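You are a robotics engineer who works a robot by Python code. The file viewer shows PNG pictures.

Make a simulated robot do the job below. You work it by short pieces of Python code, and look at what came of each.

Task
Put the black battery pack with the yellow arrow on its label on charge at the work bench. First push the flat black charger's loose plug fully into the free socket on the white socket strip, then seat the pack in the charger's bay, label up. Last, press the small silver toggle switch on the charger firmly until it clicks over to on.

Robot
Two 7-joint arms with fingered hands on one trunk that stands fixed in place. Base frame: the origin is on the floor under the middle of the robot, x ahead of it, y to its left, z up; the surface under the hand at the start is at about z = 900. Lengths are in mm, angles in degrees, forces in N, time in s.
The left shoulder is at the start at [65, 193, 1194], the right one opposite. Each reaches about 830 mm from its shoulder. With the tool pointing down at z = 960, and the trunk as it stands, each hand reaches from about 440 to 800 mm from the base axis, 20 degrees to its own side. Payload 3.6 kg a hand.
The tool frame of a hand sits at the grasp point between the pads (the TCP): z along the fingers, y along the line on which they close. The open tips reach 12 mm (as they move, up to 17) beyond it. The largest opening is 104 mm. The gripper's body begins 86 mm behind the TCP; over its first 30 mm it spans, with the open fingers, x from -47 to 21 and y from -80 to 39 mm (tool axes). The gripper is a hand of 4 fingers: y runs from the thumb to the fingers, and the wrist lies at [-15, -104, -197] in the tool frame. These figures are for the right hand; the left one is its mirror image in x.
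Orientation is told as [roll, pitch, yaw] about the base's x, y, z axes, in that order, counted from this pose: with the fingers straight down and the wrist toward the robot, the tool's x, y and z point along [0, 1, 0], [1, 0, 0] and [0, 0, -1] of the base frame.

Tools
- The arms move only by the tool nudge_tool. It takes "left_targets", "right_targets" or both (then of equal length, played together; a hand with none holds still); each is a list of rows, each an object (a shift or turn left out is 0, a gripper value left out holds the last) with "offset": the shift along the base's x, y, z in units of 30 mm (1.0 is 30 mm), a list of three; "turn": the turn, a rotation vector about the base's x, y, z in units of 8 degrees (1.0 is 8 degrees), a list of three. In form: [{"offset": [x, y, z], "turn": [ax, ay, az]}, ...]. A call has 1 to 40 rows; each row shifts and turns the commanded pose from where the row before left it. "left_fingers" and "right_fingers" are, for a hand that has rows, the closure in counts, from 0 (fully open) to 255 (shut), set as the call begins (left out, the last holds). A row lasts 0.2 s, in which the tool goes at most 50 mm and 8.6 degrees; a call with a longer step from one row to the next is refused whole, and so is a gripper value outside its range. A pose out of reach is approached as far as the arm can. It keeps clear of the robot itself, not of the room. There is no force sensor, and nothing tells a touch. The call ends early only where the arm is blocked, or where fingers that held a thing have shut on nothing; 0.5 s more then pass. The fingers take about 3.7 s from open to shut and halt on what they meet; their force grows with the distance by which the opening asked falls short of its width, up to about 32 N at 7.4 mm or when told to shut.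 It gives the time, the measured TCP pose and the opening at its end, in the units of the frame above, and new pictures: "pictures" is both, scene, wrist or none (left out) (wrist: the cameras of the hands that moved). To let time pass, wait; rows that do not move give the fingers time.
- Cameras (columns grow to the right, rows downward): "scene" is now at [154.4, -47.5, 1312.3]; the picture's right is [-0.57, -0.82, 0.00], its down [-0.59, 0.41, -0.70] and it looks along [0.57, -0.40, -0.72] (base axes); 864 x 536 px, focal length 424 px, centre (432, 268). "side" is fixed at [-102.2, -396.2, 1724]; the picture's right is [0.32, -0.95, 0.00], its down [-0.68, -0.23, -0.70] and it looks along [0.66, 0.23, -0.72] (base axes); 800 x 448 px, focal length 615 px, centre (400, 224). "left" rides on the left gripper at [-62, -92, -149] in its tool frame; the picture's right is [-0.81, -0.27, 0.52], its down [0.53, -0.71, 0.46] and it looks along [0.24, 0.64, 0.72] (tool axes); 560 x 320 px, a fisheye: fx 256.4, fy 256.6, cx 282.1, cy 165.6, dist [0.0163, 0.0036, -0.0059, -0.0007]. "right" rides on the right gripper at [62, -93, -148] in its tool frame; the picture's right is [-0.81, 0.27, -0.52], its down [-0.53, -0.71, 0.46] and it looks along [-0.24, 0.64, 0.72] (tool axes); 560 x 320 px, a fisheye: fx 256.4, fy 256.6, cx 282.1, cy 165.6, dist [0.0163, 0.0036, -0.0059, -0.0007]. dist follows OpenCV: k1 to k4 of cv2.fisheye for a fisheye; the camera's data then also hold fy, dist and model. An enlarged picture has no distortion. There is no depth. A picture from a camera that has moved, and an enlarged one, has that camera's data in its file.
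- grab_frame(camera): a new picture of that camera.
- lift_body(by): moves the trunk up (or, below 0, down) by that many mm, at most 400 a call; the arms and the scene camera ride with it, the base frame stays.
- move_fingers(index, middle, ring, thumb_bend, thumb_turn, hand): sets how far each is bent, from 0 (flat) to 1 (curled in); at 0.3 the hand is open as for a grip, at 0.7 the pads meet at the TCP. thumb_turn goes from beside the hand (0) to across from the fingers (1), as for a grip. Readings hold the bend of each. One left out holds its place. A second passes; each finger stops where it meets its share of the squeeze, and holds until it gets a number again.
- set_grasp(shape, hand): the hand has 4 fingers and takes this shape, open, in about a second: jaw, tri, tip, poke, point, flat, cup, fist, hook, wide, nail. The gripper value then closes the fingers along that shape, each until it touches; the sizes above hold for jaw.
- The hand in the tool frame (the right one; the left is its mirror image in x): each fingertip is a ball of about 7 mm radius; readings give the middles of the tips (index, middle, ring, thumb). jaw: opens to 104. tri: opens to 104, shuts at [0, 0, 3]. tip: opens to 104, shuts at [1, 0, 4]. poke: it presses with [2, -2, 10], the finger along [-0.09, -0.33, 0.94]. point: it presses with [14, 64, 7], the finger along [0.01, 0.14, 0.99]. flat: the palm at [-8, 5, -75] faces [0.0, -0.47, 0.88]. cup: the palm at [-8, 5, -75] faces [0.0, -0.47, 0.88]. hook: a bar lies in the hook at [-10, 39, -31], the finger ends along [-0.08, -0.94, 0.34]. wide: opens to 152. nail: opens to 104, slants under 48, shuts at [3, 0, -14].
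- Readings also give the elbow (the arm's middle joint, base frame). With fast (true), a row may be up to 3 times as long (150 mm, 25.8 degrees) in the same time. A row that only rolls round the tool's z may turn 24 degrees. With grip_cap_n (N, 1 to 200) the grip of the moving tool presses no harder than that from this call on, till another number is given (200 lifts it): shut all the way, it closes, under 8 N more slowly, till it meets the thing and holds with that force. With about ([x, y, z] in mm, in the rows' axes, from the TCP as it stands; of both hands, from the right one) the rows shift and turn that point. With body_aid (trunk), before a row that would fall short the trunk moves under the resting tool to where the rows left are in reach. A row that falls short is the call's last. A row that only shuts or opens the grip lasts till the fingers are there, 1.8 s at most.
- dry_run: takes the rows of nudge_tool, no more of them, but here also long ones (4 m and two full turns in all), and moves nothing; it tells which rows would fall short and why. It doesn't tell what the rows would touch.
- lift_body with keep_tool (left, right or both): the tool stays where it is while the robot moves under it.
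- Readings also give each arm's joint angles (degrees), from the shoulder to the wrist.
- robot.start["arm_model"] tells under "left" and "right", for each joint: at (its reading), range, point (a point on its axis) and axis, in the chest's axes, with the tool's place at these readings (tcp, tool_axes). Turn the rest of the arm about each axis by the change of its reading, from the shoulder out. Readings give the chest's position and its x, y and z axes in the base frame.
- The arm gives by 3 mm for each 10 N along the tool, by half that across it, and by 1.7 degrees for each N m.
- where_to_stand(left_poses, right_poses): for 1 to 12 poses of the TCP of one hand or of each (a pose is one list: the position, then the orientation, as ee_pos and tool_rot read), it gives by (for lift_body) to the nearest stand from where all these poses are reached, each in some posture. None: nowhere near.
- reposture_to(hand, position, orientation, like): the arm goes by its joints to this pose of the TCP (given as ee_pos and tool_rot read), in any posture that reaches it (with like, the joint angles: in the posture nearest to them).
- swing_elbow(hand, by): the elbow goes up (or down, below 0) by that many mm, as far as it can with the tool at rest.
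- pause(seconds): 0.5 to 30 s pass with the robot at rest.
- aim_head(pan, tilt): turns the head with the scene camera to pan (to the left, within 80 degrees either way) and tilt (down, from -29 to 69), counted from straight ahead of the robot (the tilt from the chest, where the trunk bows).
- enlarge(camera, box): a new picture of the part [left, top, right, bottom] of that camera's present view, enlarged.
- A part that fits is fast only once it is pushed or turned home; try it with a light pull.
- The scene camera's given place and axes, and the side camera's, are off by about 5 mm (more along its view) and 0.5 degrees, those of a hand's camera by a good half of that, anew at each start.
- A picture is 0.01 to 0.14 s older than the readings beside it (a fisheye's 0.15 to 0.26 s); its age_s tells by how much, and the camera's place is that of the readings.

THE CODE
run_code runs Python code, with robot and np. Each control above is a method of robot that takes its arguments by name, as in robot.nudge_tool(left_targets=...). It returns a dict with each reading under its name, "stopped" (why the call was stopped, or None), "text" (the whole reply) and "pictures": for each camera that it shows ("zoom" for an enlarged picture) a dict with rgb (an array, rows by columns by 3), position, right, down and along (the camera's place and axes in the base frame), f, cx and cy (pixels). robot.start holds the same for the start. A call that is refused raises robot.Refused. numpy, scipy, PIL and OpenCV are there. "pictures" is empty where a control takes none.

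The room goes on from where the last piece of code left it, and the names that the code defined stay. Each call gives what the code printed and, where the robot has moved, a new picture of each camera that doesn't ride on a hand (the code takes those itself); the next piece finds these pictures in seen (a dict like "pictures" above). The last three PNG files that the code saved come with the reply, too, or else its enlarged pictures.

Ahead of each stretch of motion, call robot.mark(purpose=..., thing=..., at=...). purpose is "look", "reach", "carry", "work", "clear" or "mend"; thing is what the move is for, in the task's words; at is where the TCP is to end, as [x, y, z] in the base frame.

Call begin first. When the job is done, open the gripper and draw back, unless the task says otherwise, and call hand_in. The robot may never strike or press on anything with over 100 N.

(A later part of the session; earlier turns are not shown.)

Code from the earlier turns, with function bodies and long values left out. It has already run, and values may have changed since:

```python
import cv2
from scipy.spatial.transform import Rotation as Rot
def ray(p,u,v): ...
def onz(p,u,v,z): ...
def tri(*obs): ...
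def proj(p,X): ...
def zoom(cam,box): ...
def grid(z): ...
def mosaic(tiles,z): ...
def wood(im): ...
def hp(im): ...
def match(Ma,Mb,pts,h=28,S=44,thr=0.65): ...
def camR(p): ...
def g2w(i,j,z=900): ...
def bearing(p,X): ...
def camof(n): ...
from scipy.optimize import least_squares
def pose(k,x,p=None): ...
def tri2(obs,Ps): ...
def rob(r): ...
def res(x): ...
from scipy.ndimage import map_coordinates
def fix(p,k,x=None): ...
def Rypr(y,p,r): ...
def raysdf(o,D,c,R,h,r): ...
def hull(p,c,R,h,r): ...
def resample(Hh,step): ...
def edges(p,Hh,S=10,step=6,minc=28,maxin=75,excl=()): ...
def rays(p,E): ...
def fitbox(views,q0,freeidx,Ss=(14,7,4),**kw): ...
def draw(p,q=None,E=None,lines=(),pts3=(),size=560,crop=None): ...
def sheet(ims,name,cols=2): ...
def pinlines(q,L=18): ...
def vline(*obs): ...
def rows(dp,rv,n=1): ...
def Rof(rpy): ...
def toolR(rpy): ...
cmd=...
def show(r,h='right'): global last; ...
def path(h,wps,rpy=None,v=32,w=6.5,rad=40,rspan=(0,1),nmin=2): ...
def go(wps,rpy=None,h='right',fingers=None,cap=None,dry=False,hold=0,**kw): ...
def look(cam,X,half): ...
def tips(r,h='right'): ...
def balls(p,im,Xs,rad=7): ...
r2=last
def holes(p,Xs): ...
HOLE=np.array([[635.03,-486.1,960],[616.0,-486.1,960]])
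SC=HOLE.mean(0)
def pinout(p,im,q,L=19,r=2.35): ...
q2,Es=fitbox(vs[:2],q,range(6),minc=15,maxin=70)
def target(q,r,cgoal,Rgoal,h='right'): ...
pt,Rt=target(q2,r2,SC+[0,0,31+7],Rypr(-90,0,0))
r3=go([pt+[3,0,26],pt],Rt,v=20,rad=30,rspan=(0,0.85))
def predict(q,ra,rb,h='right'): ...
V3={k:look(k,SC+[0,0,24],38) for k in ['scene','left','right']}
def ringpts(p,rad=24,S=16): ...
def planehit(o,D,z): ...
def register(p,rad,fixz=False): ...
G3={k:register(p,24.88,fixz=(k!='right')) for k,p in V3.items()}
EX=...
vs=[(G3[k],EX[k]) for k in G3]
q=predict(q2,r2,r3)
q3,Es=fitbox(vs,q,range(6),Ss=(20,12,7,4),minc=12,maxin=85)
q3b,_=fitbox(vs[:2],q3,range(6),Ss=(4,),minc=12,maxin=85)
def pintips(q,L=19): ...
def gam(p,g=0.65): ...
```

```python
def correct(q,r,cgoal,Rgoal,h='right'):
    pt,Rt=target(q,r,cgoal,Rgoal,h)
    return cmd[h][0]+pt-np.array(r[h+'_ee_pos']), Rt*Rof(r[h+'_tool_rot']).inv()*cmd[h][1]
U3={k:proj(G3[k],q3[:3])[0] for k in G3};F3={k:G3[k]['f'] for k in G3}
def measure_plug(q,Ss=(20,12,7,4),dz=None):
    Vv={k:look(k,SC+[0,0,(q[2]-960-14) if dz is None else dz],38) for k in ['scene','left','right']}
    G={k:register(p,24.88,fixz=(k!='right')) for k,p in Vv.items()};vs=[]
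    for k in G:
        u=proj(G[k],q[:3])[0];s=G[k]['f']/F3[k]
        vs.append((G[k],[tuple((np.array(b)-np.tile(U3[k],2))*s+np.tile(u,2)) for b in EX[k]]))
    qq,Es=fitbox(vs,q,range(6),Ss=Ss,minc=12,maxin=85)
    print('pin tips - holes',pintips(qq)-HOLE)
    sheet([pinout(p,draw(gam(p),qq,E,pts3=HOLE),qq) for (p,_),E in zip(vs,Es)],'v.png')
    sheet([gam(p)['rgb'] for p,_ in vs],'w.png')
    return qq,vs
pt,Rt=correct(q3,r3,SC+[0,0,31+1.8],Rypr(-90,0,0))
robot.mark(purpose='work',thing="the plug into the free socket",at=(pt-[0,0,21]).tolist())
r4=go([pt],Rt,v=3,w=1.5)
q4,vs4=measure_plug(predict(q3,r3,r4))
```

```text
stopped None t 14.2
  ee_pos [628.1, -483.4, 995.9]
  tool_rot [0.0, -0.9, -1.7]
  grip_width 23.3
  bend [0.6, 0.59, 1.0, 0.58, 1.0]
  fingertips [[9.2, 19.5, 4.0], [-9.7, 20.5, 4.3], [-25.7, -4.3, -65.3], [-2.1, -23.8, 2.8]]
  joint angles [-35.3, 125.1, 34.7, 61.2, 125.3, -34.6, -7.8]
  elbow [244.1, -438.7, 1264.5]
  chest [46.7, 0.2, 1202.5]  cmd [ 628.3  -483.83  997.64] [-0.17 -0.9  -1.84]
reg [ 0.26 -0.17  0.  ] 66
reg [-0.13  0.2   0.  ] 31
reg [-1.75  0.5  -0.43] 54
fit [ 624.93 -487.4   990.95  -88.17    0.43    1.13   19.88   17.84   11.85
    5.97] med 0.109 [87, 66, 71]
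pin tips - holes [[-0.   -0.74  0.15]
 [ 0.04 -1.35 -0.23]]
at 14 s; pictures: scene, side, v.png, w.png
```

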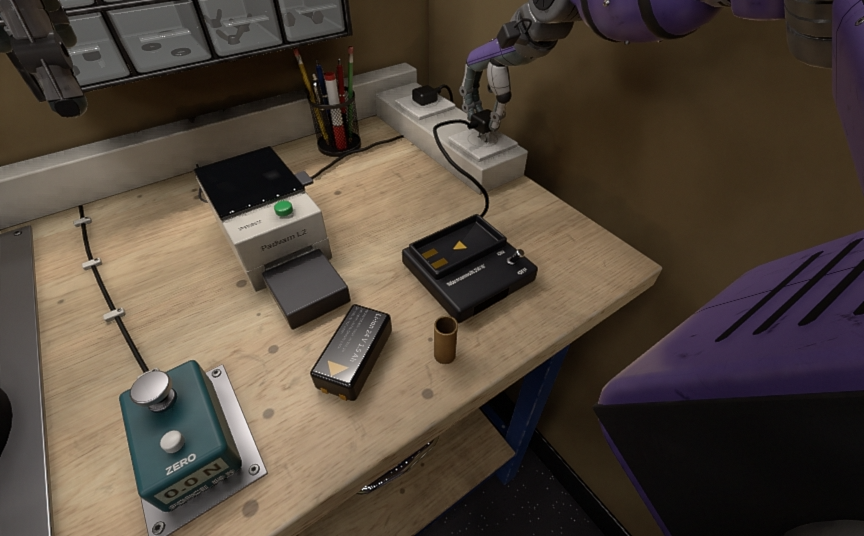

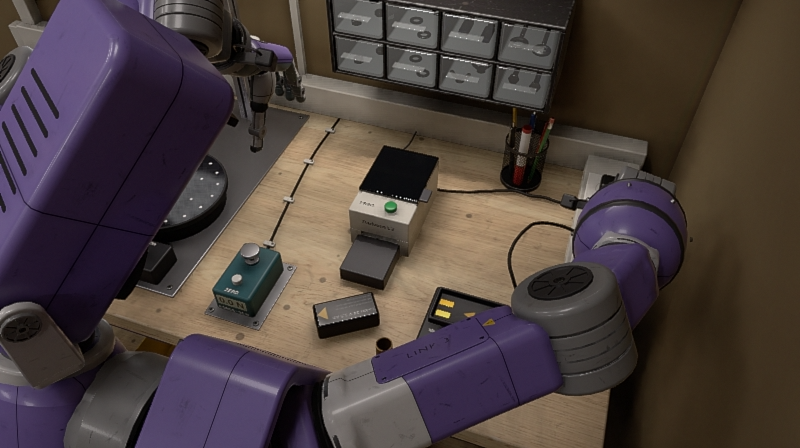

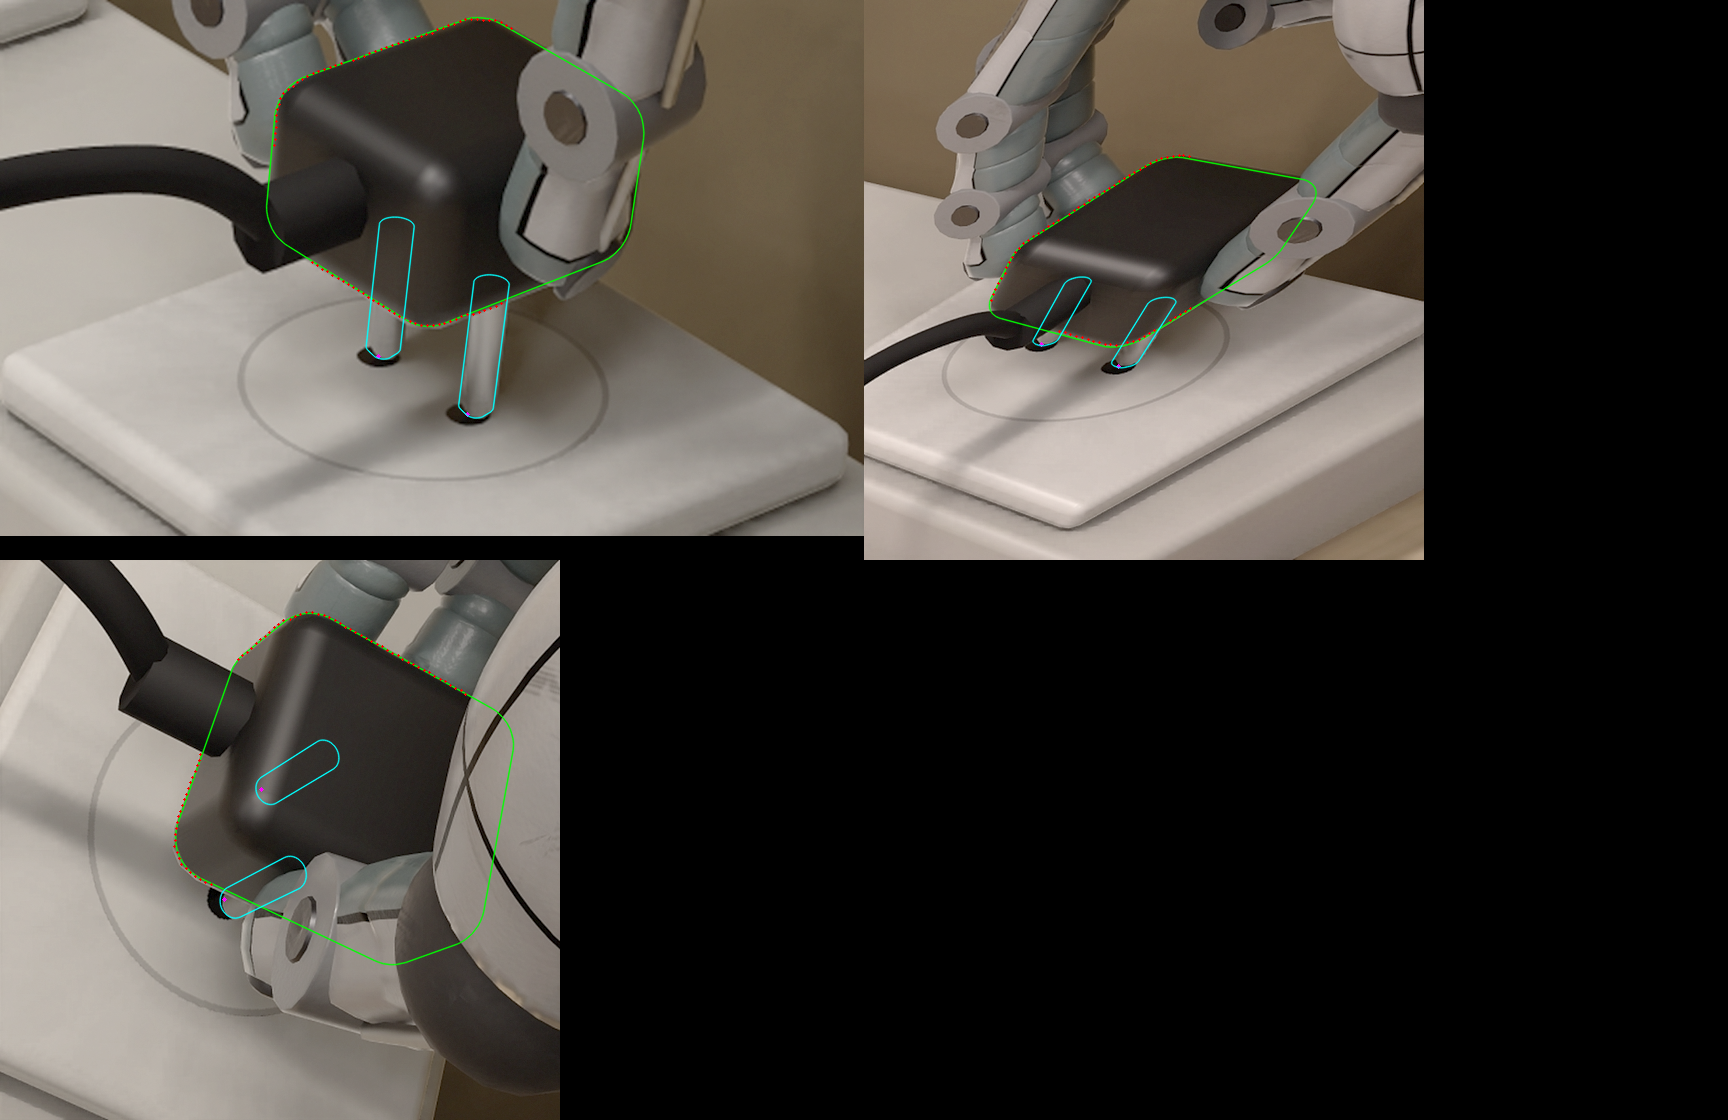

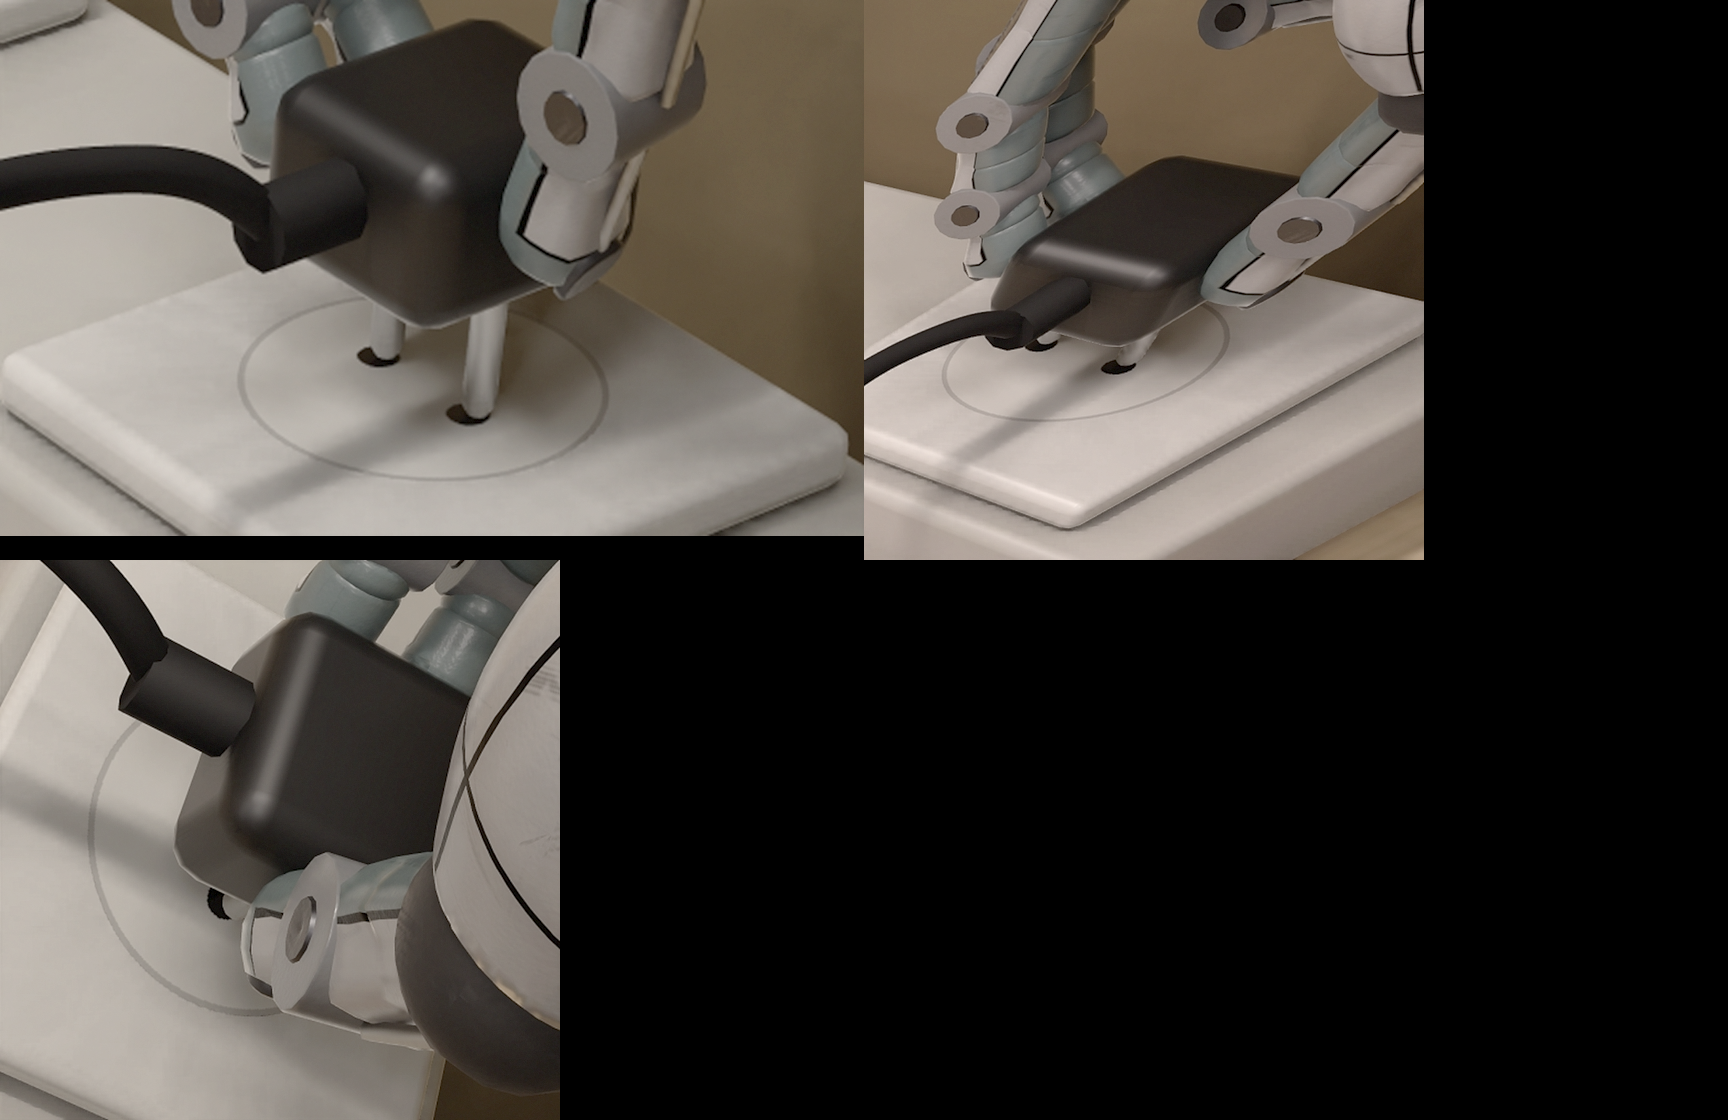

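```python
def nud(steps,h='right',**kw):
    rw=[]
    for s in steps:
        dp=np.array(s[:3],float);rv=np.array(s[3:6],float) if len(s)>3 else np.zeros(3)
        rw.append({'offset':(dp/30).tolist(),'turn':(rv/8).tolist()})
    r=robot.nudge_tool(**{h+'_targets':rw},**kw)
    for w in rw: cmd[h]=[cmd[h][0]+30*np.array(w['offset']),Rot.from_rotvec(np.radians(8*np.array(w['turn'])))*cmd[h][1]]
    show(r,h)
    if r['stopped']:print(r['text'])
    return r
r5=nud([[0,1.2,0,0,0,-0.8],[0,0,-0.3],[0,0,-1.2],[0,0,-1.5]])
q5,vs5=measure_plug(predict(q4,r4,r5))
```

```text
stopped None t 15.4
  ee_pos [627.4, -481.4, 994.5]
  tool_rot [-0.2, -0.9, -2.8]
  grip_width 23.4
  bend [0.6, 0.6, 1.0, 0.58, 1.0]
  fingertips [[9.2, 19.5, 4.0], [-9.7, 20.5, 4.3], [-25.7, -4.3, -65.3], [-0.7, -24.4, 3.8]]
  joint angles [-34.7, 125.5, 33.5, 62.0, 124.4, -33.9, -5.5]
  elbow [248.3, -434.7, 1268.8]
  chest [46.7, 0.1, 1202.5]  cmd [ 628.3  -482.63  994.64] [-0.17 -0.9  -2.64]
reg [ 0.26 -0.17  0.  ] 61
reg [-0.06  0.15  0.  ] 25
reg [-2.43  0.58  1.23] 53
fit [ 624.93 -485.12  990.21  -90.91   -0.45   -0.7    19.88   17.84   11.85
    5.97] med 0.123 [75, 71, 75]
pin tips - holes [[-0.99  0.6  -0.91]
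 [-0.96  0.9  -0.67]]
at 15 s; pictures: scene, side, v.png, w.png
```

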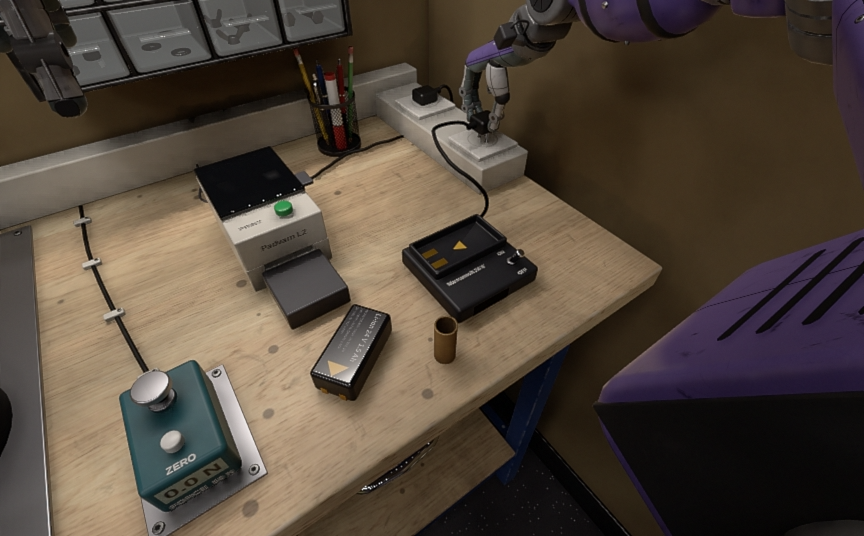

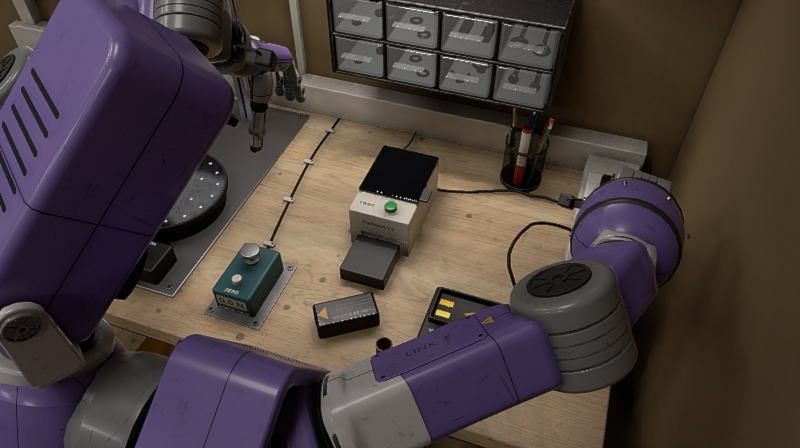

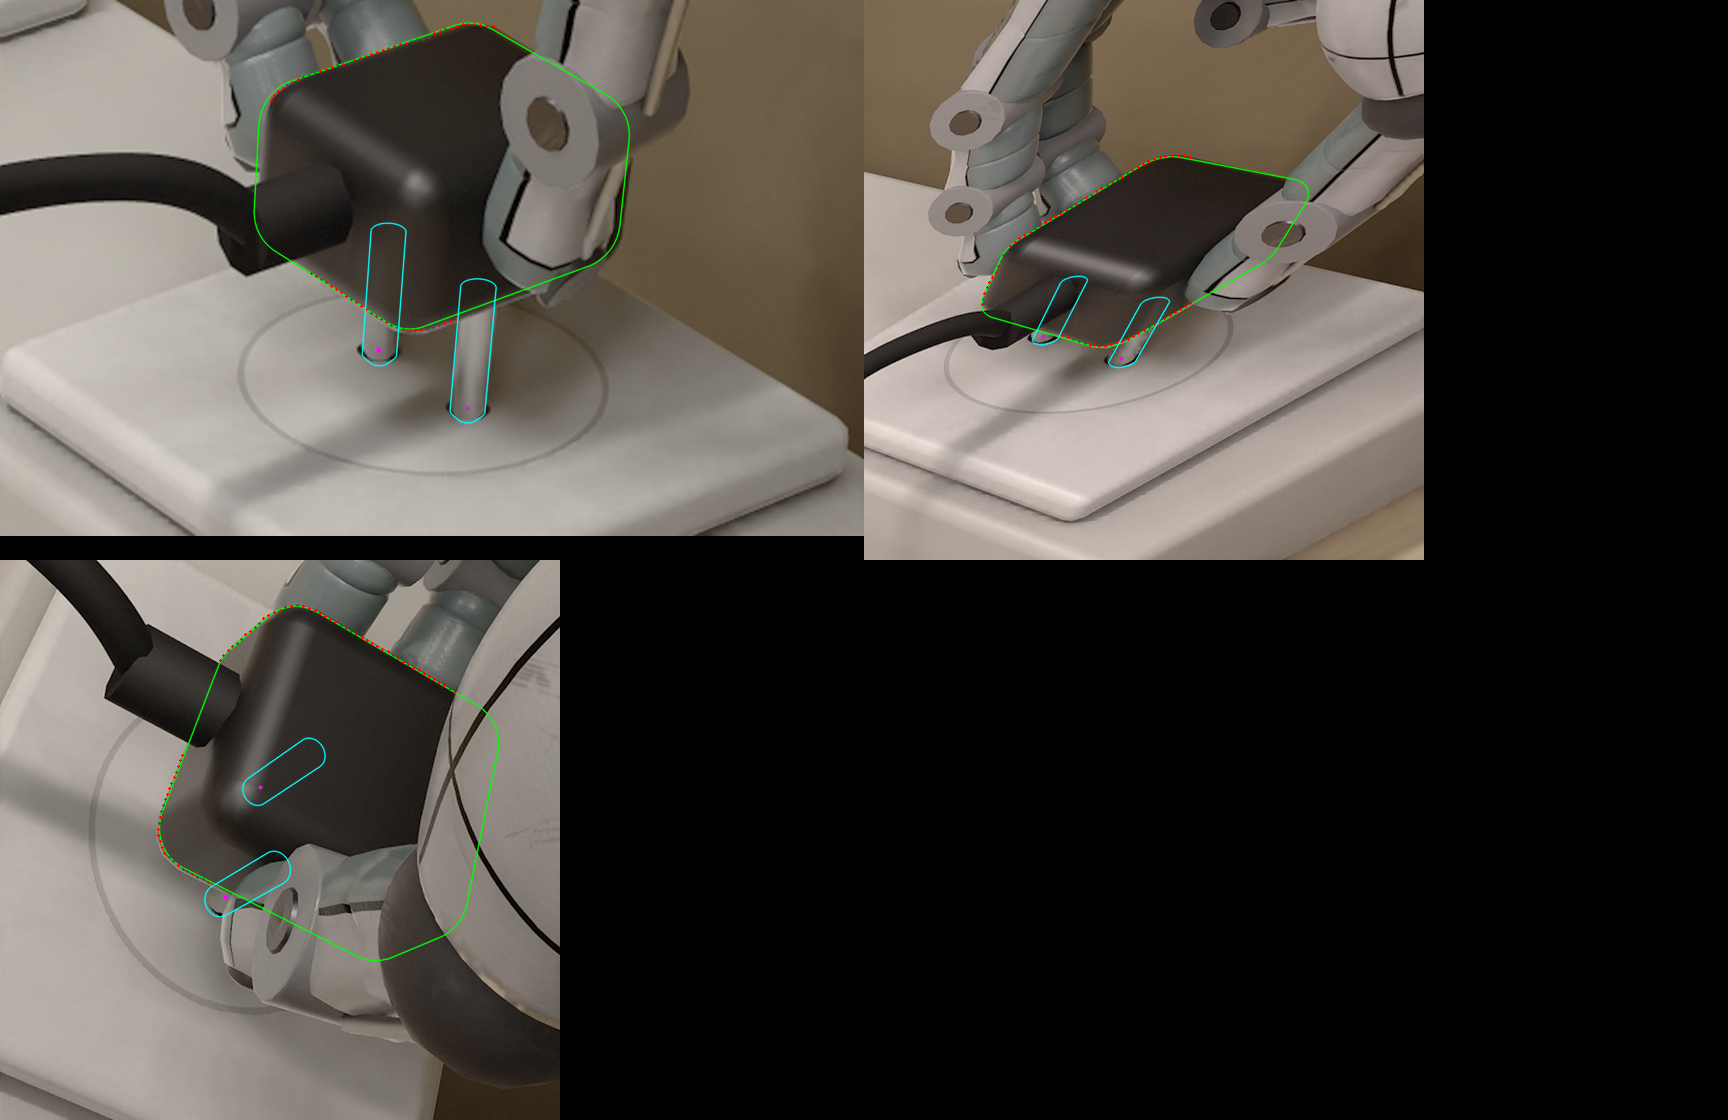

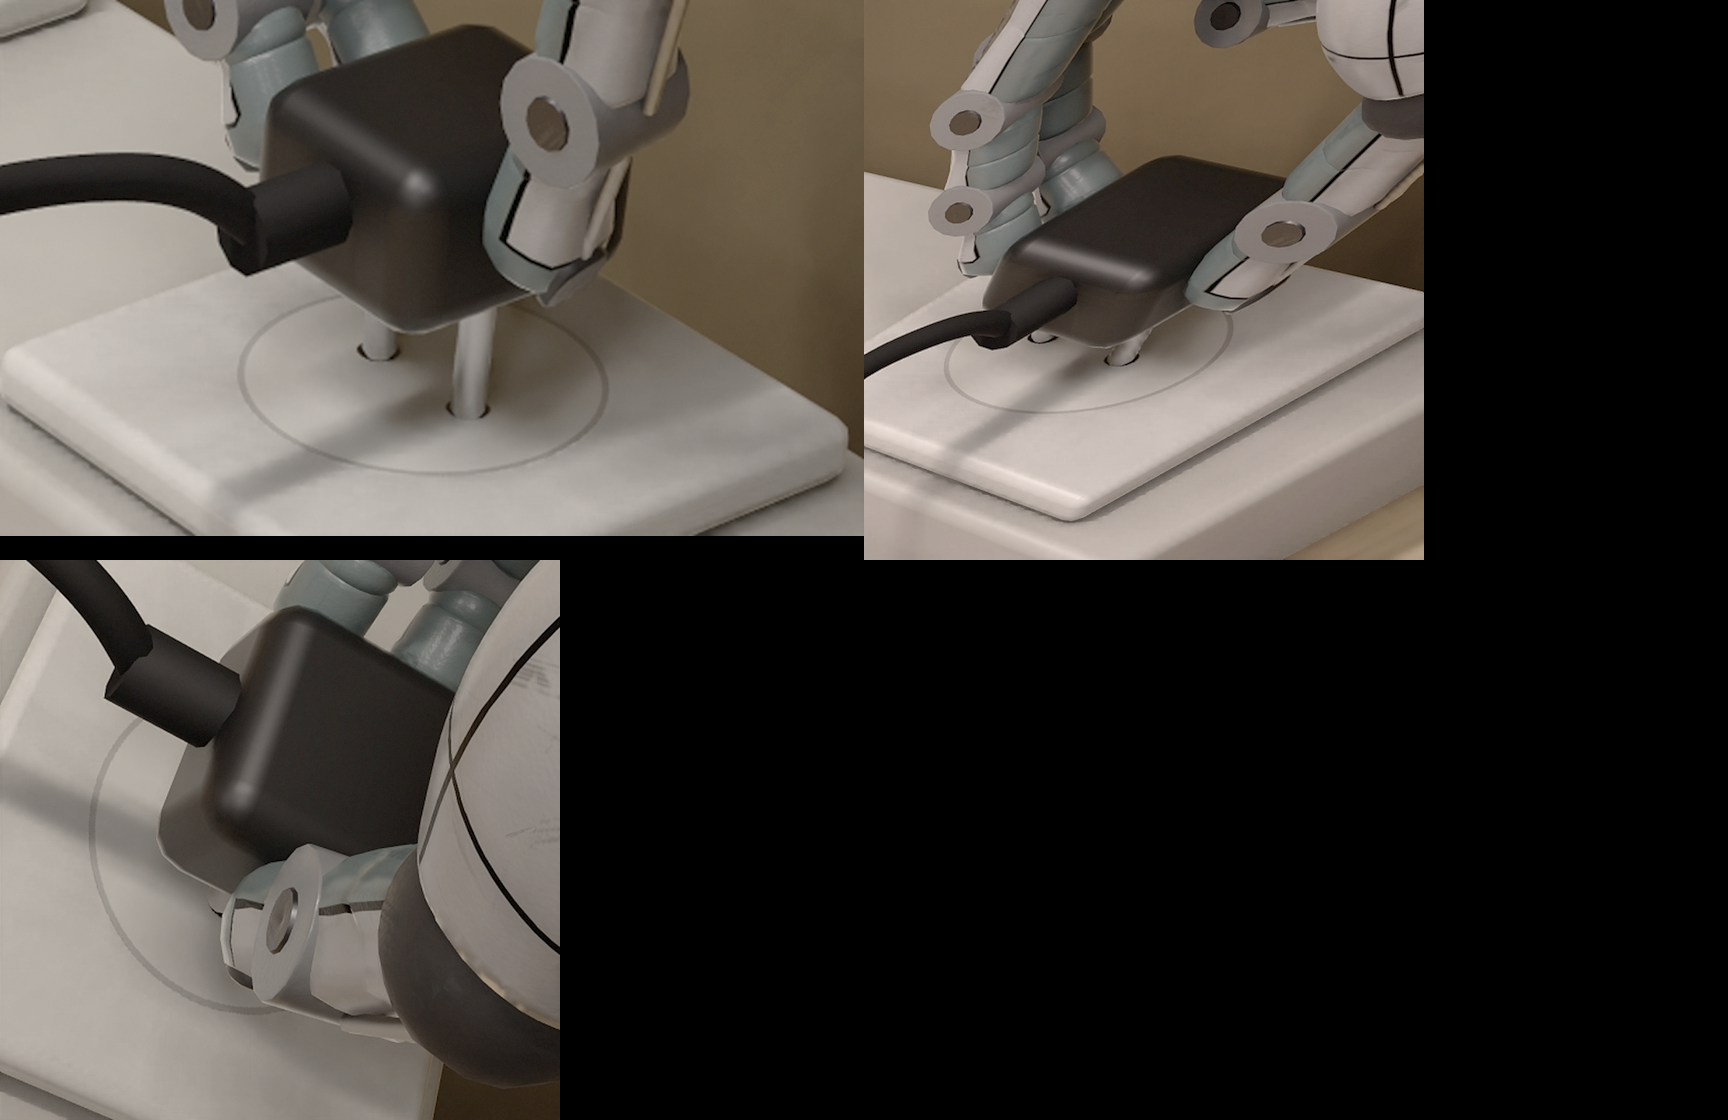

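```python
r6=nud([[0.3,-0.3,-2],[0,0,-3],[0,0,-3],[0,0,-3]])
q=predict(q5,r5,r6)
q6,vs6=measure_plug(q,Ss=(30,20,12,7,4))
```

```text
stopped None t 16.5
  ee_pos [628.4, -482.2, 990.1]
  tool_rot [-0.3, -1.3, -2.6]
  grip_width 23.1
  bend [0.6, 0.6, 1.0, 0.58, 1.0]
  fingertips [[10.3, 19.9, 4.2], [-9.7, 20.5, 4.3], [-25.7, -4.3, -65.3], [-0.7, -24.4, 3.8]]
  joint angles [-35.8, 125.5, 33.8, 61.9, 124.4, -32.8, -5.7]
  elbow [247.7, -437.3, 1261.6]
  chest [45.2, 0.1, 1202.3]  cmd [ 628.6  -482.93  983.64] [-0.17 -0.9  -2.64]
reg [-0.02  0.09  0.  ] 49
reg [-0.16 -1.25  0.  ] 20
reg [-1.36 -0.16  2.19] 43
fit [ 625.61 -485.37  984.21  -89.74   -1.42    1.49   19.88   17.84   11.85
    5.97] med 0.129 [86, 61, 76]
pin tips - holes [[ 0.88  0.01 -6.52]
 [ 0.92 -0.09 -7.01]]
at 16 s; pictures: scene, side, v.png, w.png
```

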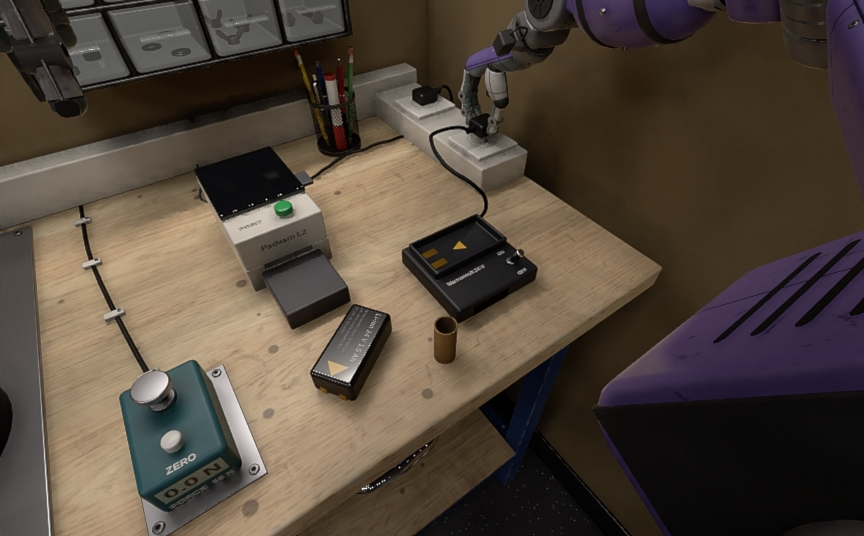

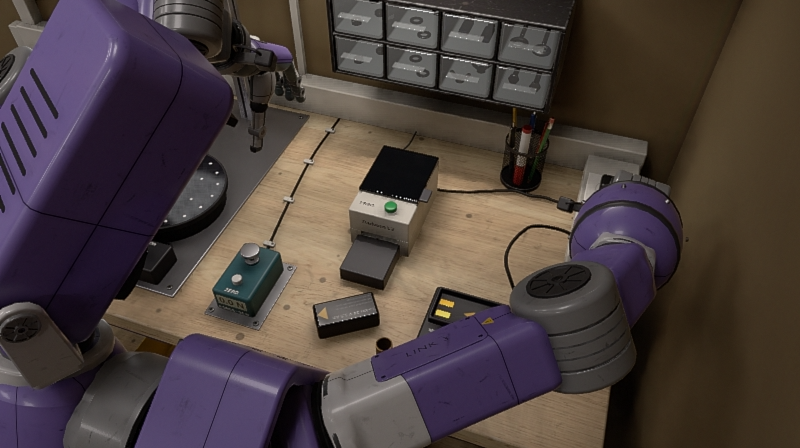

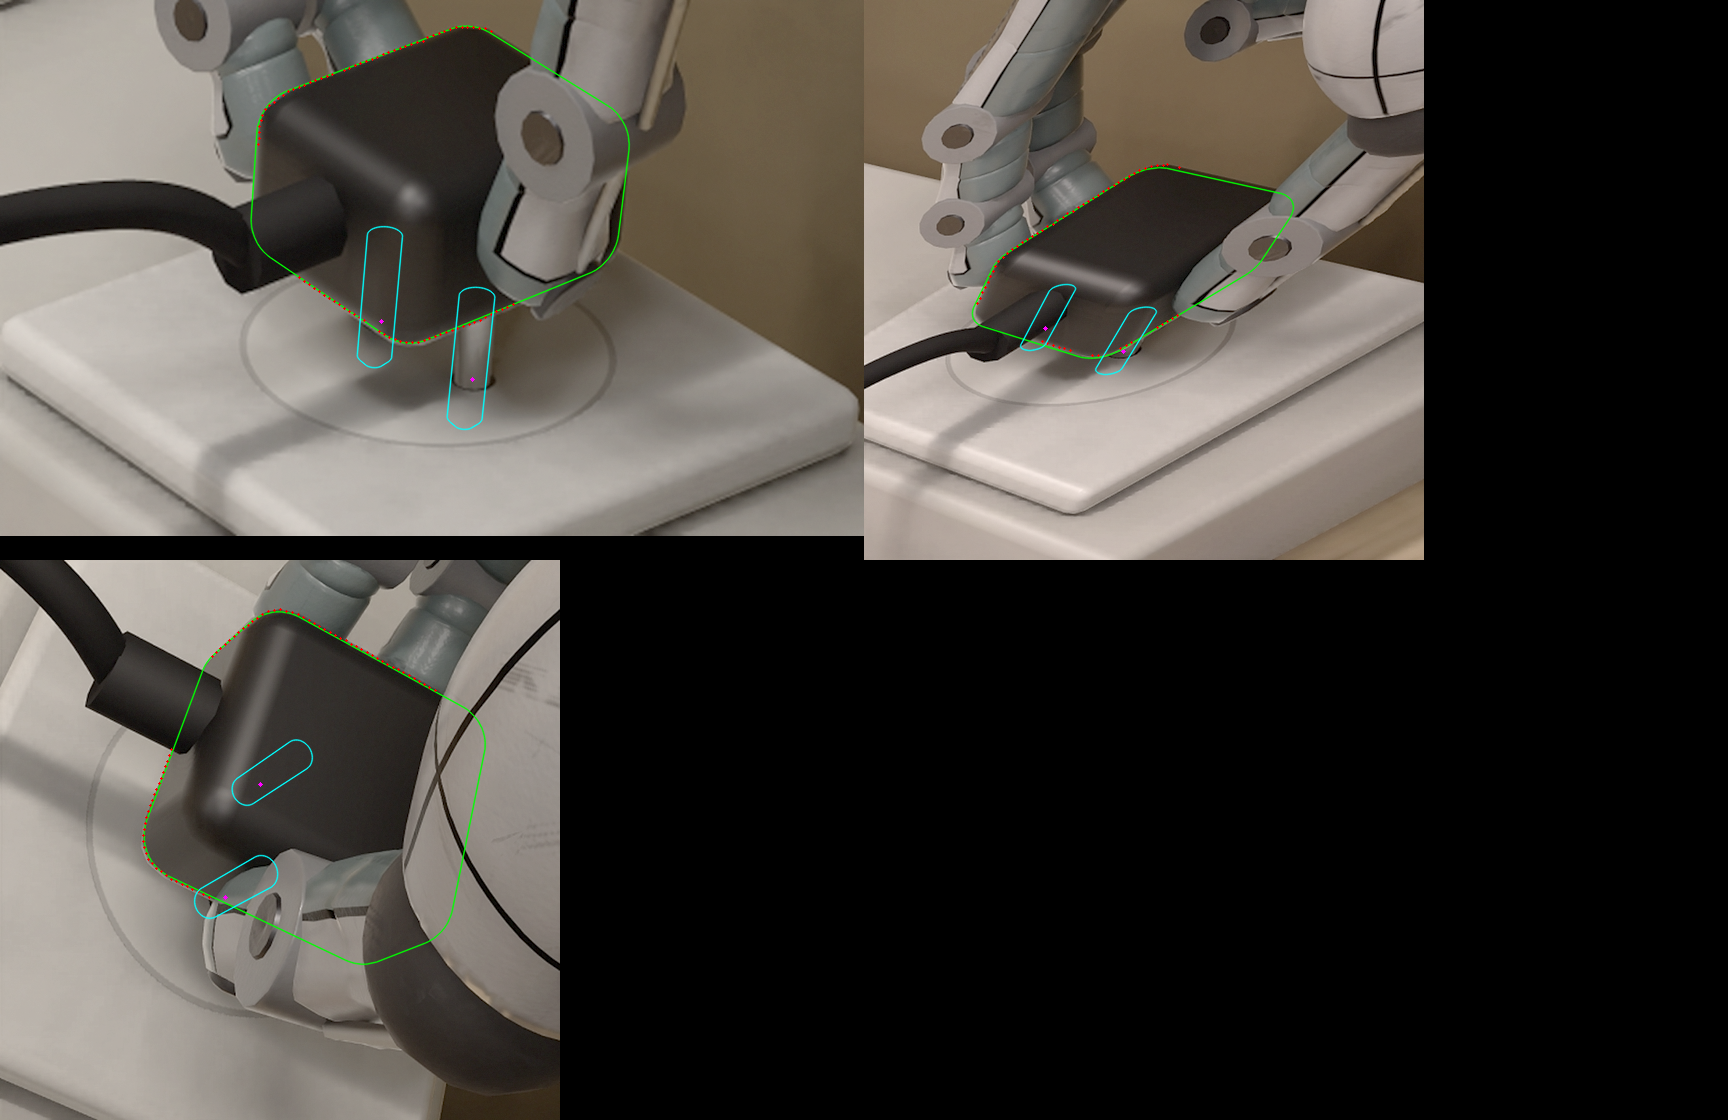

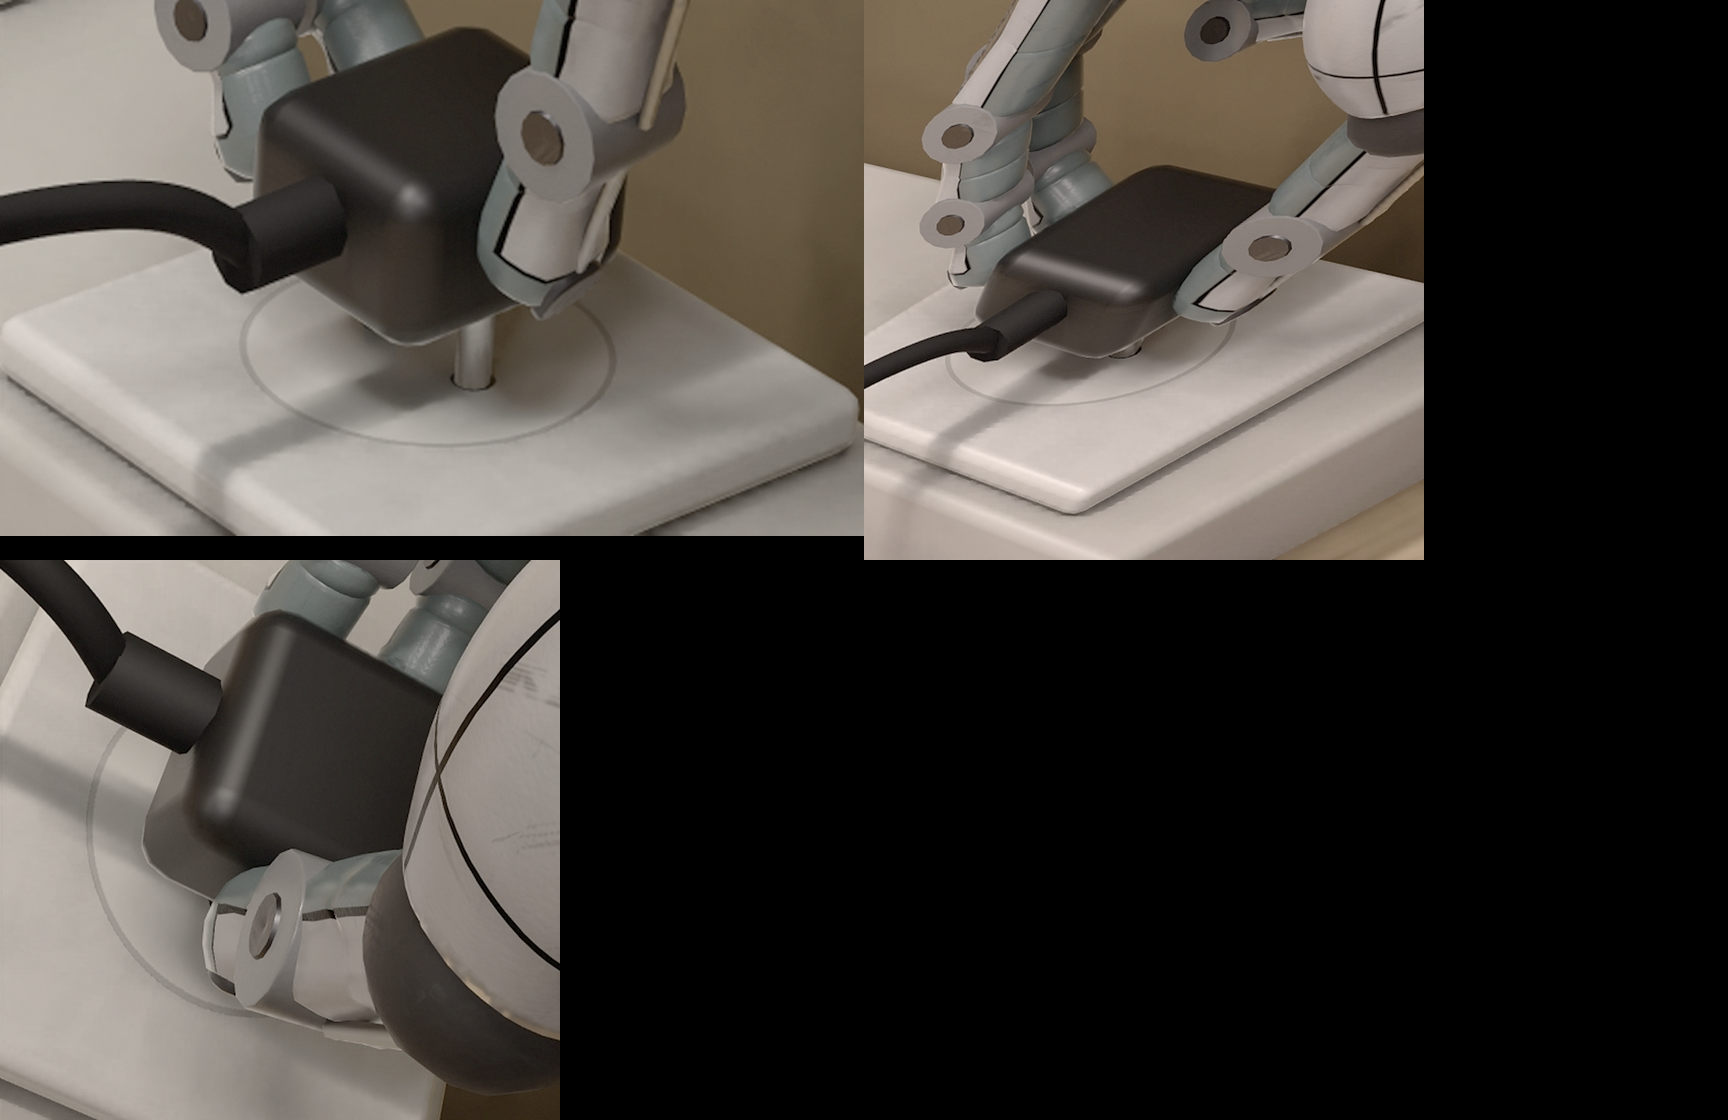

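```python
r7=nud([[0,-0.3,-3],[0,0,-3],[0,0,-3],[0,0,-3],[0,0,-2]])
q=predict(q6,r6,r7)
q7,vs7=measure_plug(q,Ss=(30,20,12,7,4),dz=12)
```

```text
stopped None t 17.7
  ee_pos [628.1, -482.7, 981.8]
  tool_rot [-0.3, -1.6, -2.7]
  grip_width 23.8
  bend [0.6, 0.6, 1.0, 0.58, 1.0]
  fingertips [[10.2, 18.1, 4.7], [-8.7, 20.3, 2.4], [-25.7, -4.3, -65.3], [-0.8, -24.1, 2.4]]
  joint angles [-37.5, 125.4, 34.5, 61.4, 124.7, -31.5, -6.1]
  elbow [247.4, -437.6, 1258.5]
  chest [44.7, 0.3, 1202.2]  cmd [ 628.6  -483.23  969.64] [-0.17 -0.9  -2.64]
reg [ 0.14 -0.2   0.  ] 20
reg [-2.3 -3.   0. ] 3
reg [ 0.55 -1.27 -2.87] 32
fit [ 622.62 -484.79  978.53  -87.03    1.88    1.53   19.88   17.84   11.85
    5.97] med 0.14 [54, 46, 55]
pin tips - holes [[ -2.15   2.85 -12.19]
 [ -2.09   1.89 -12.7 ]]
at 18 s; pictures: scene, side, v.png, w.png
```

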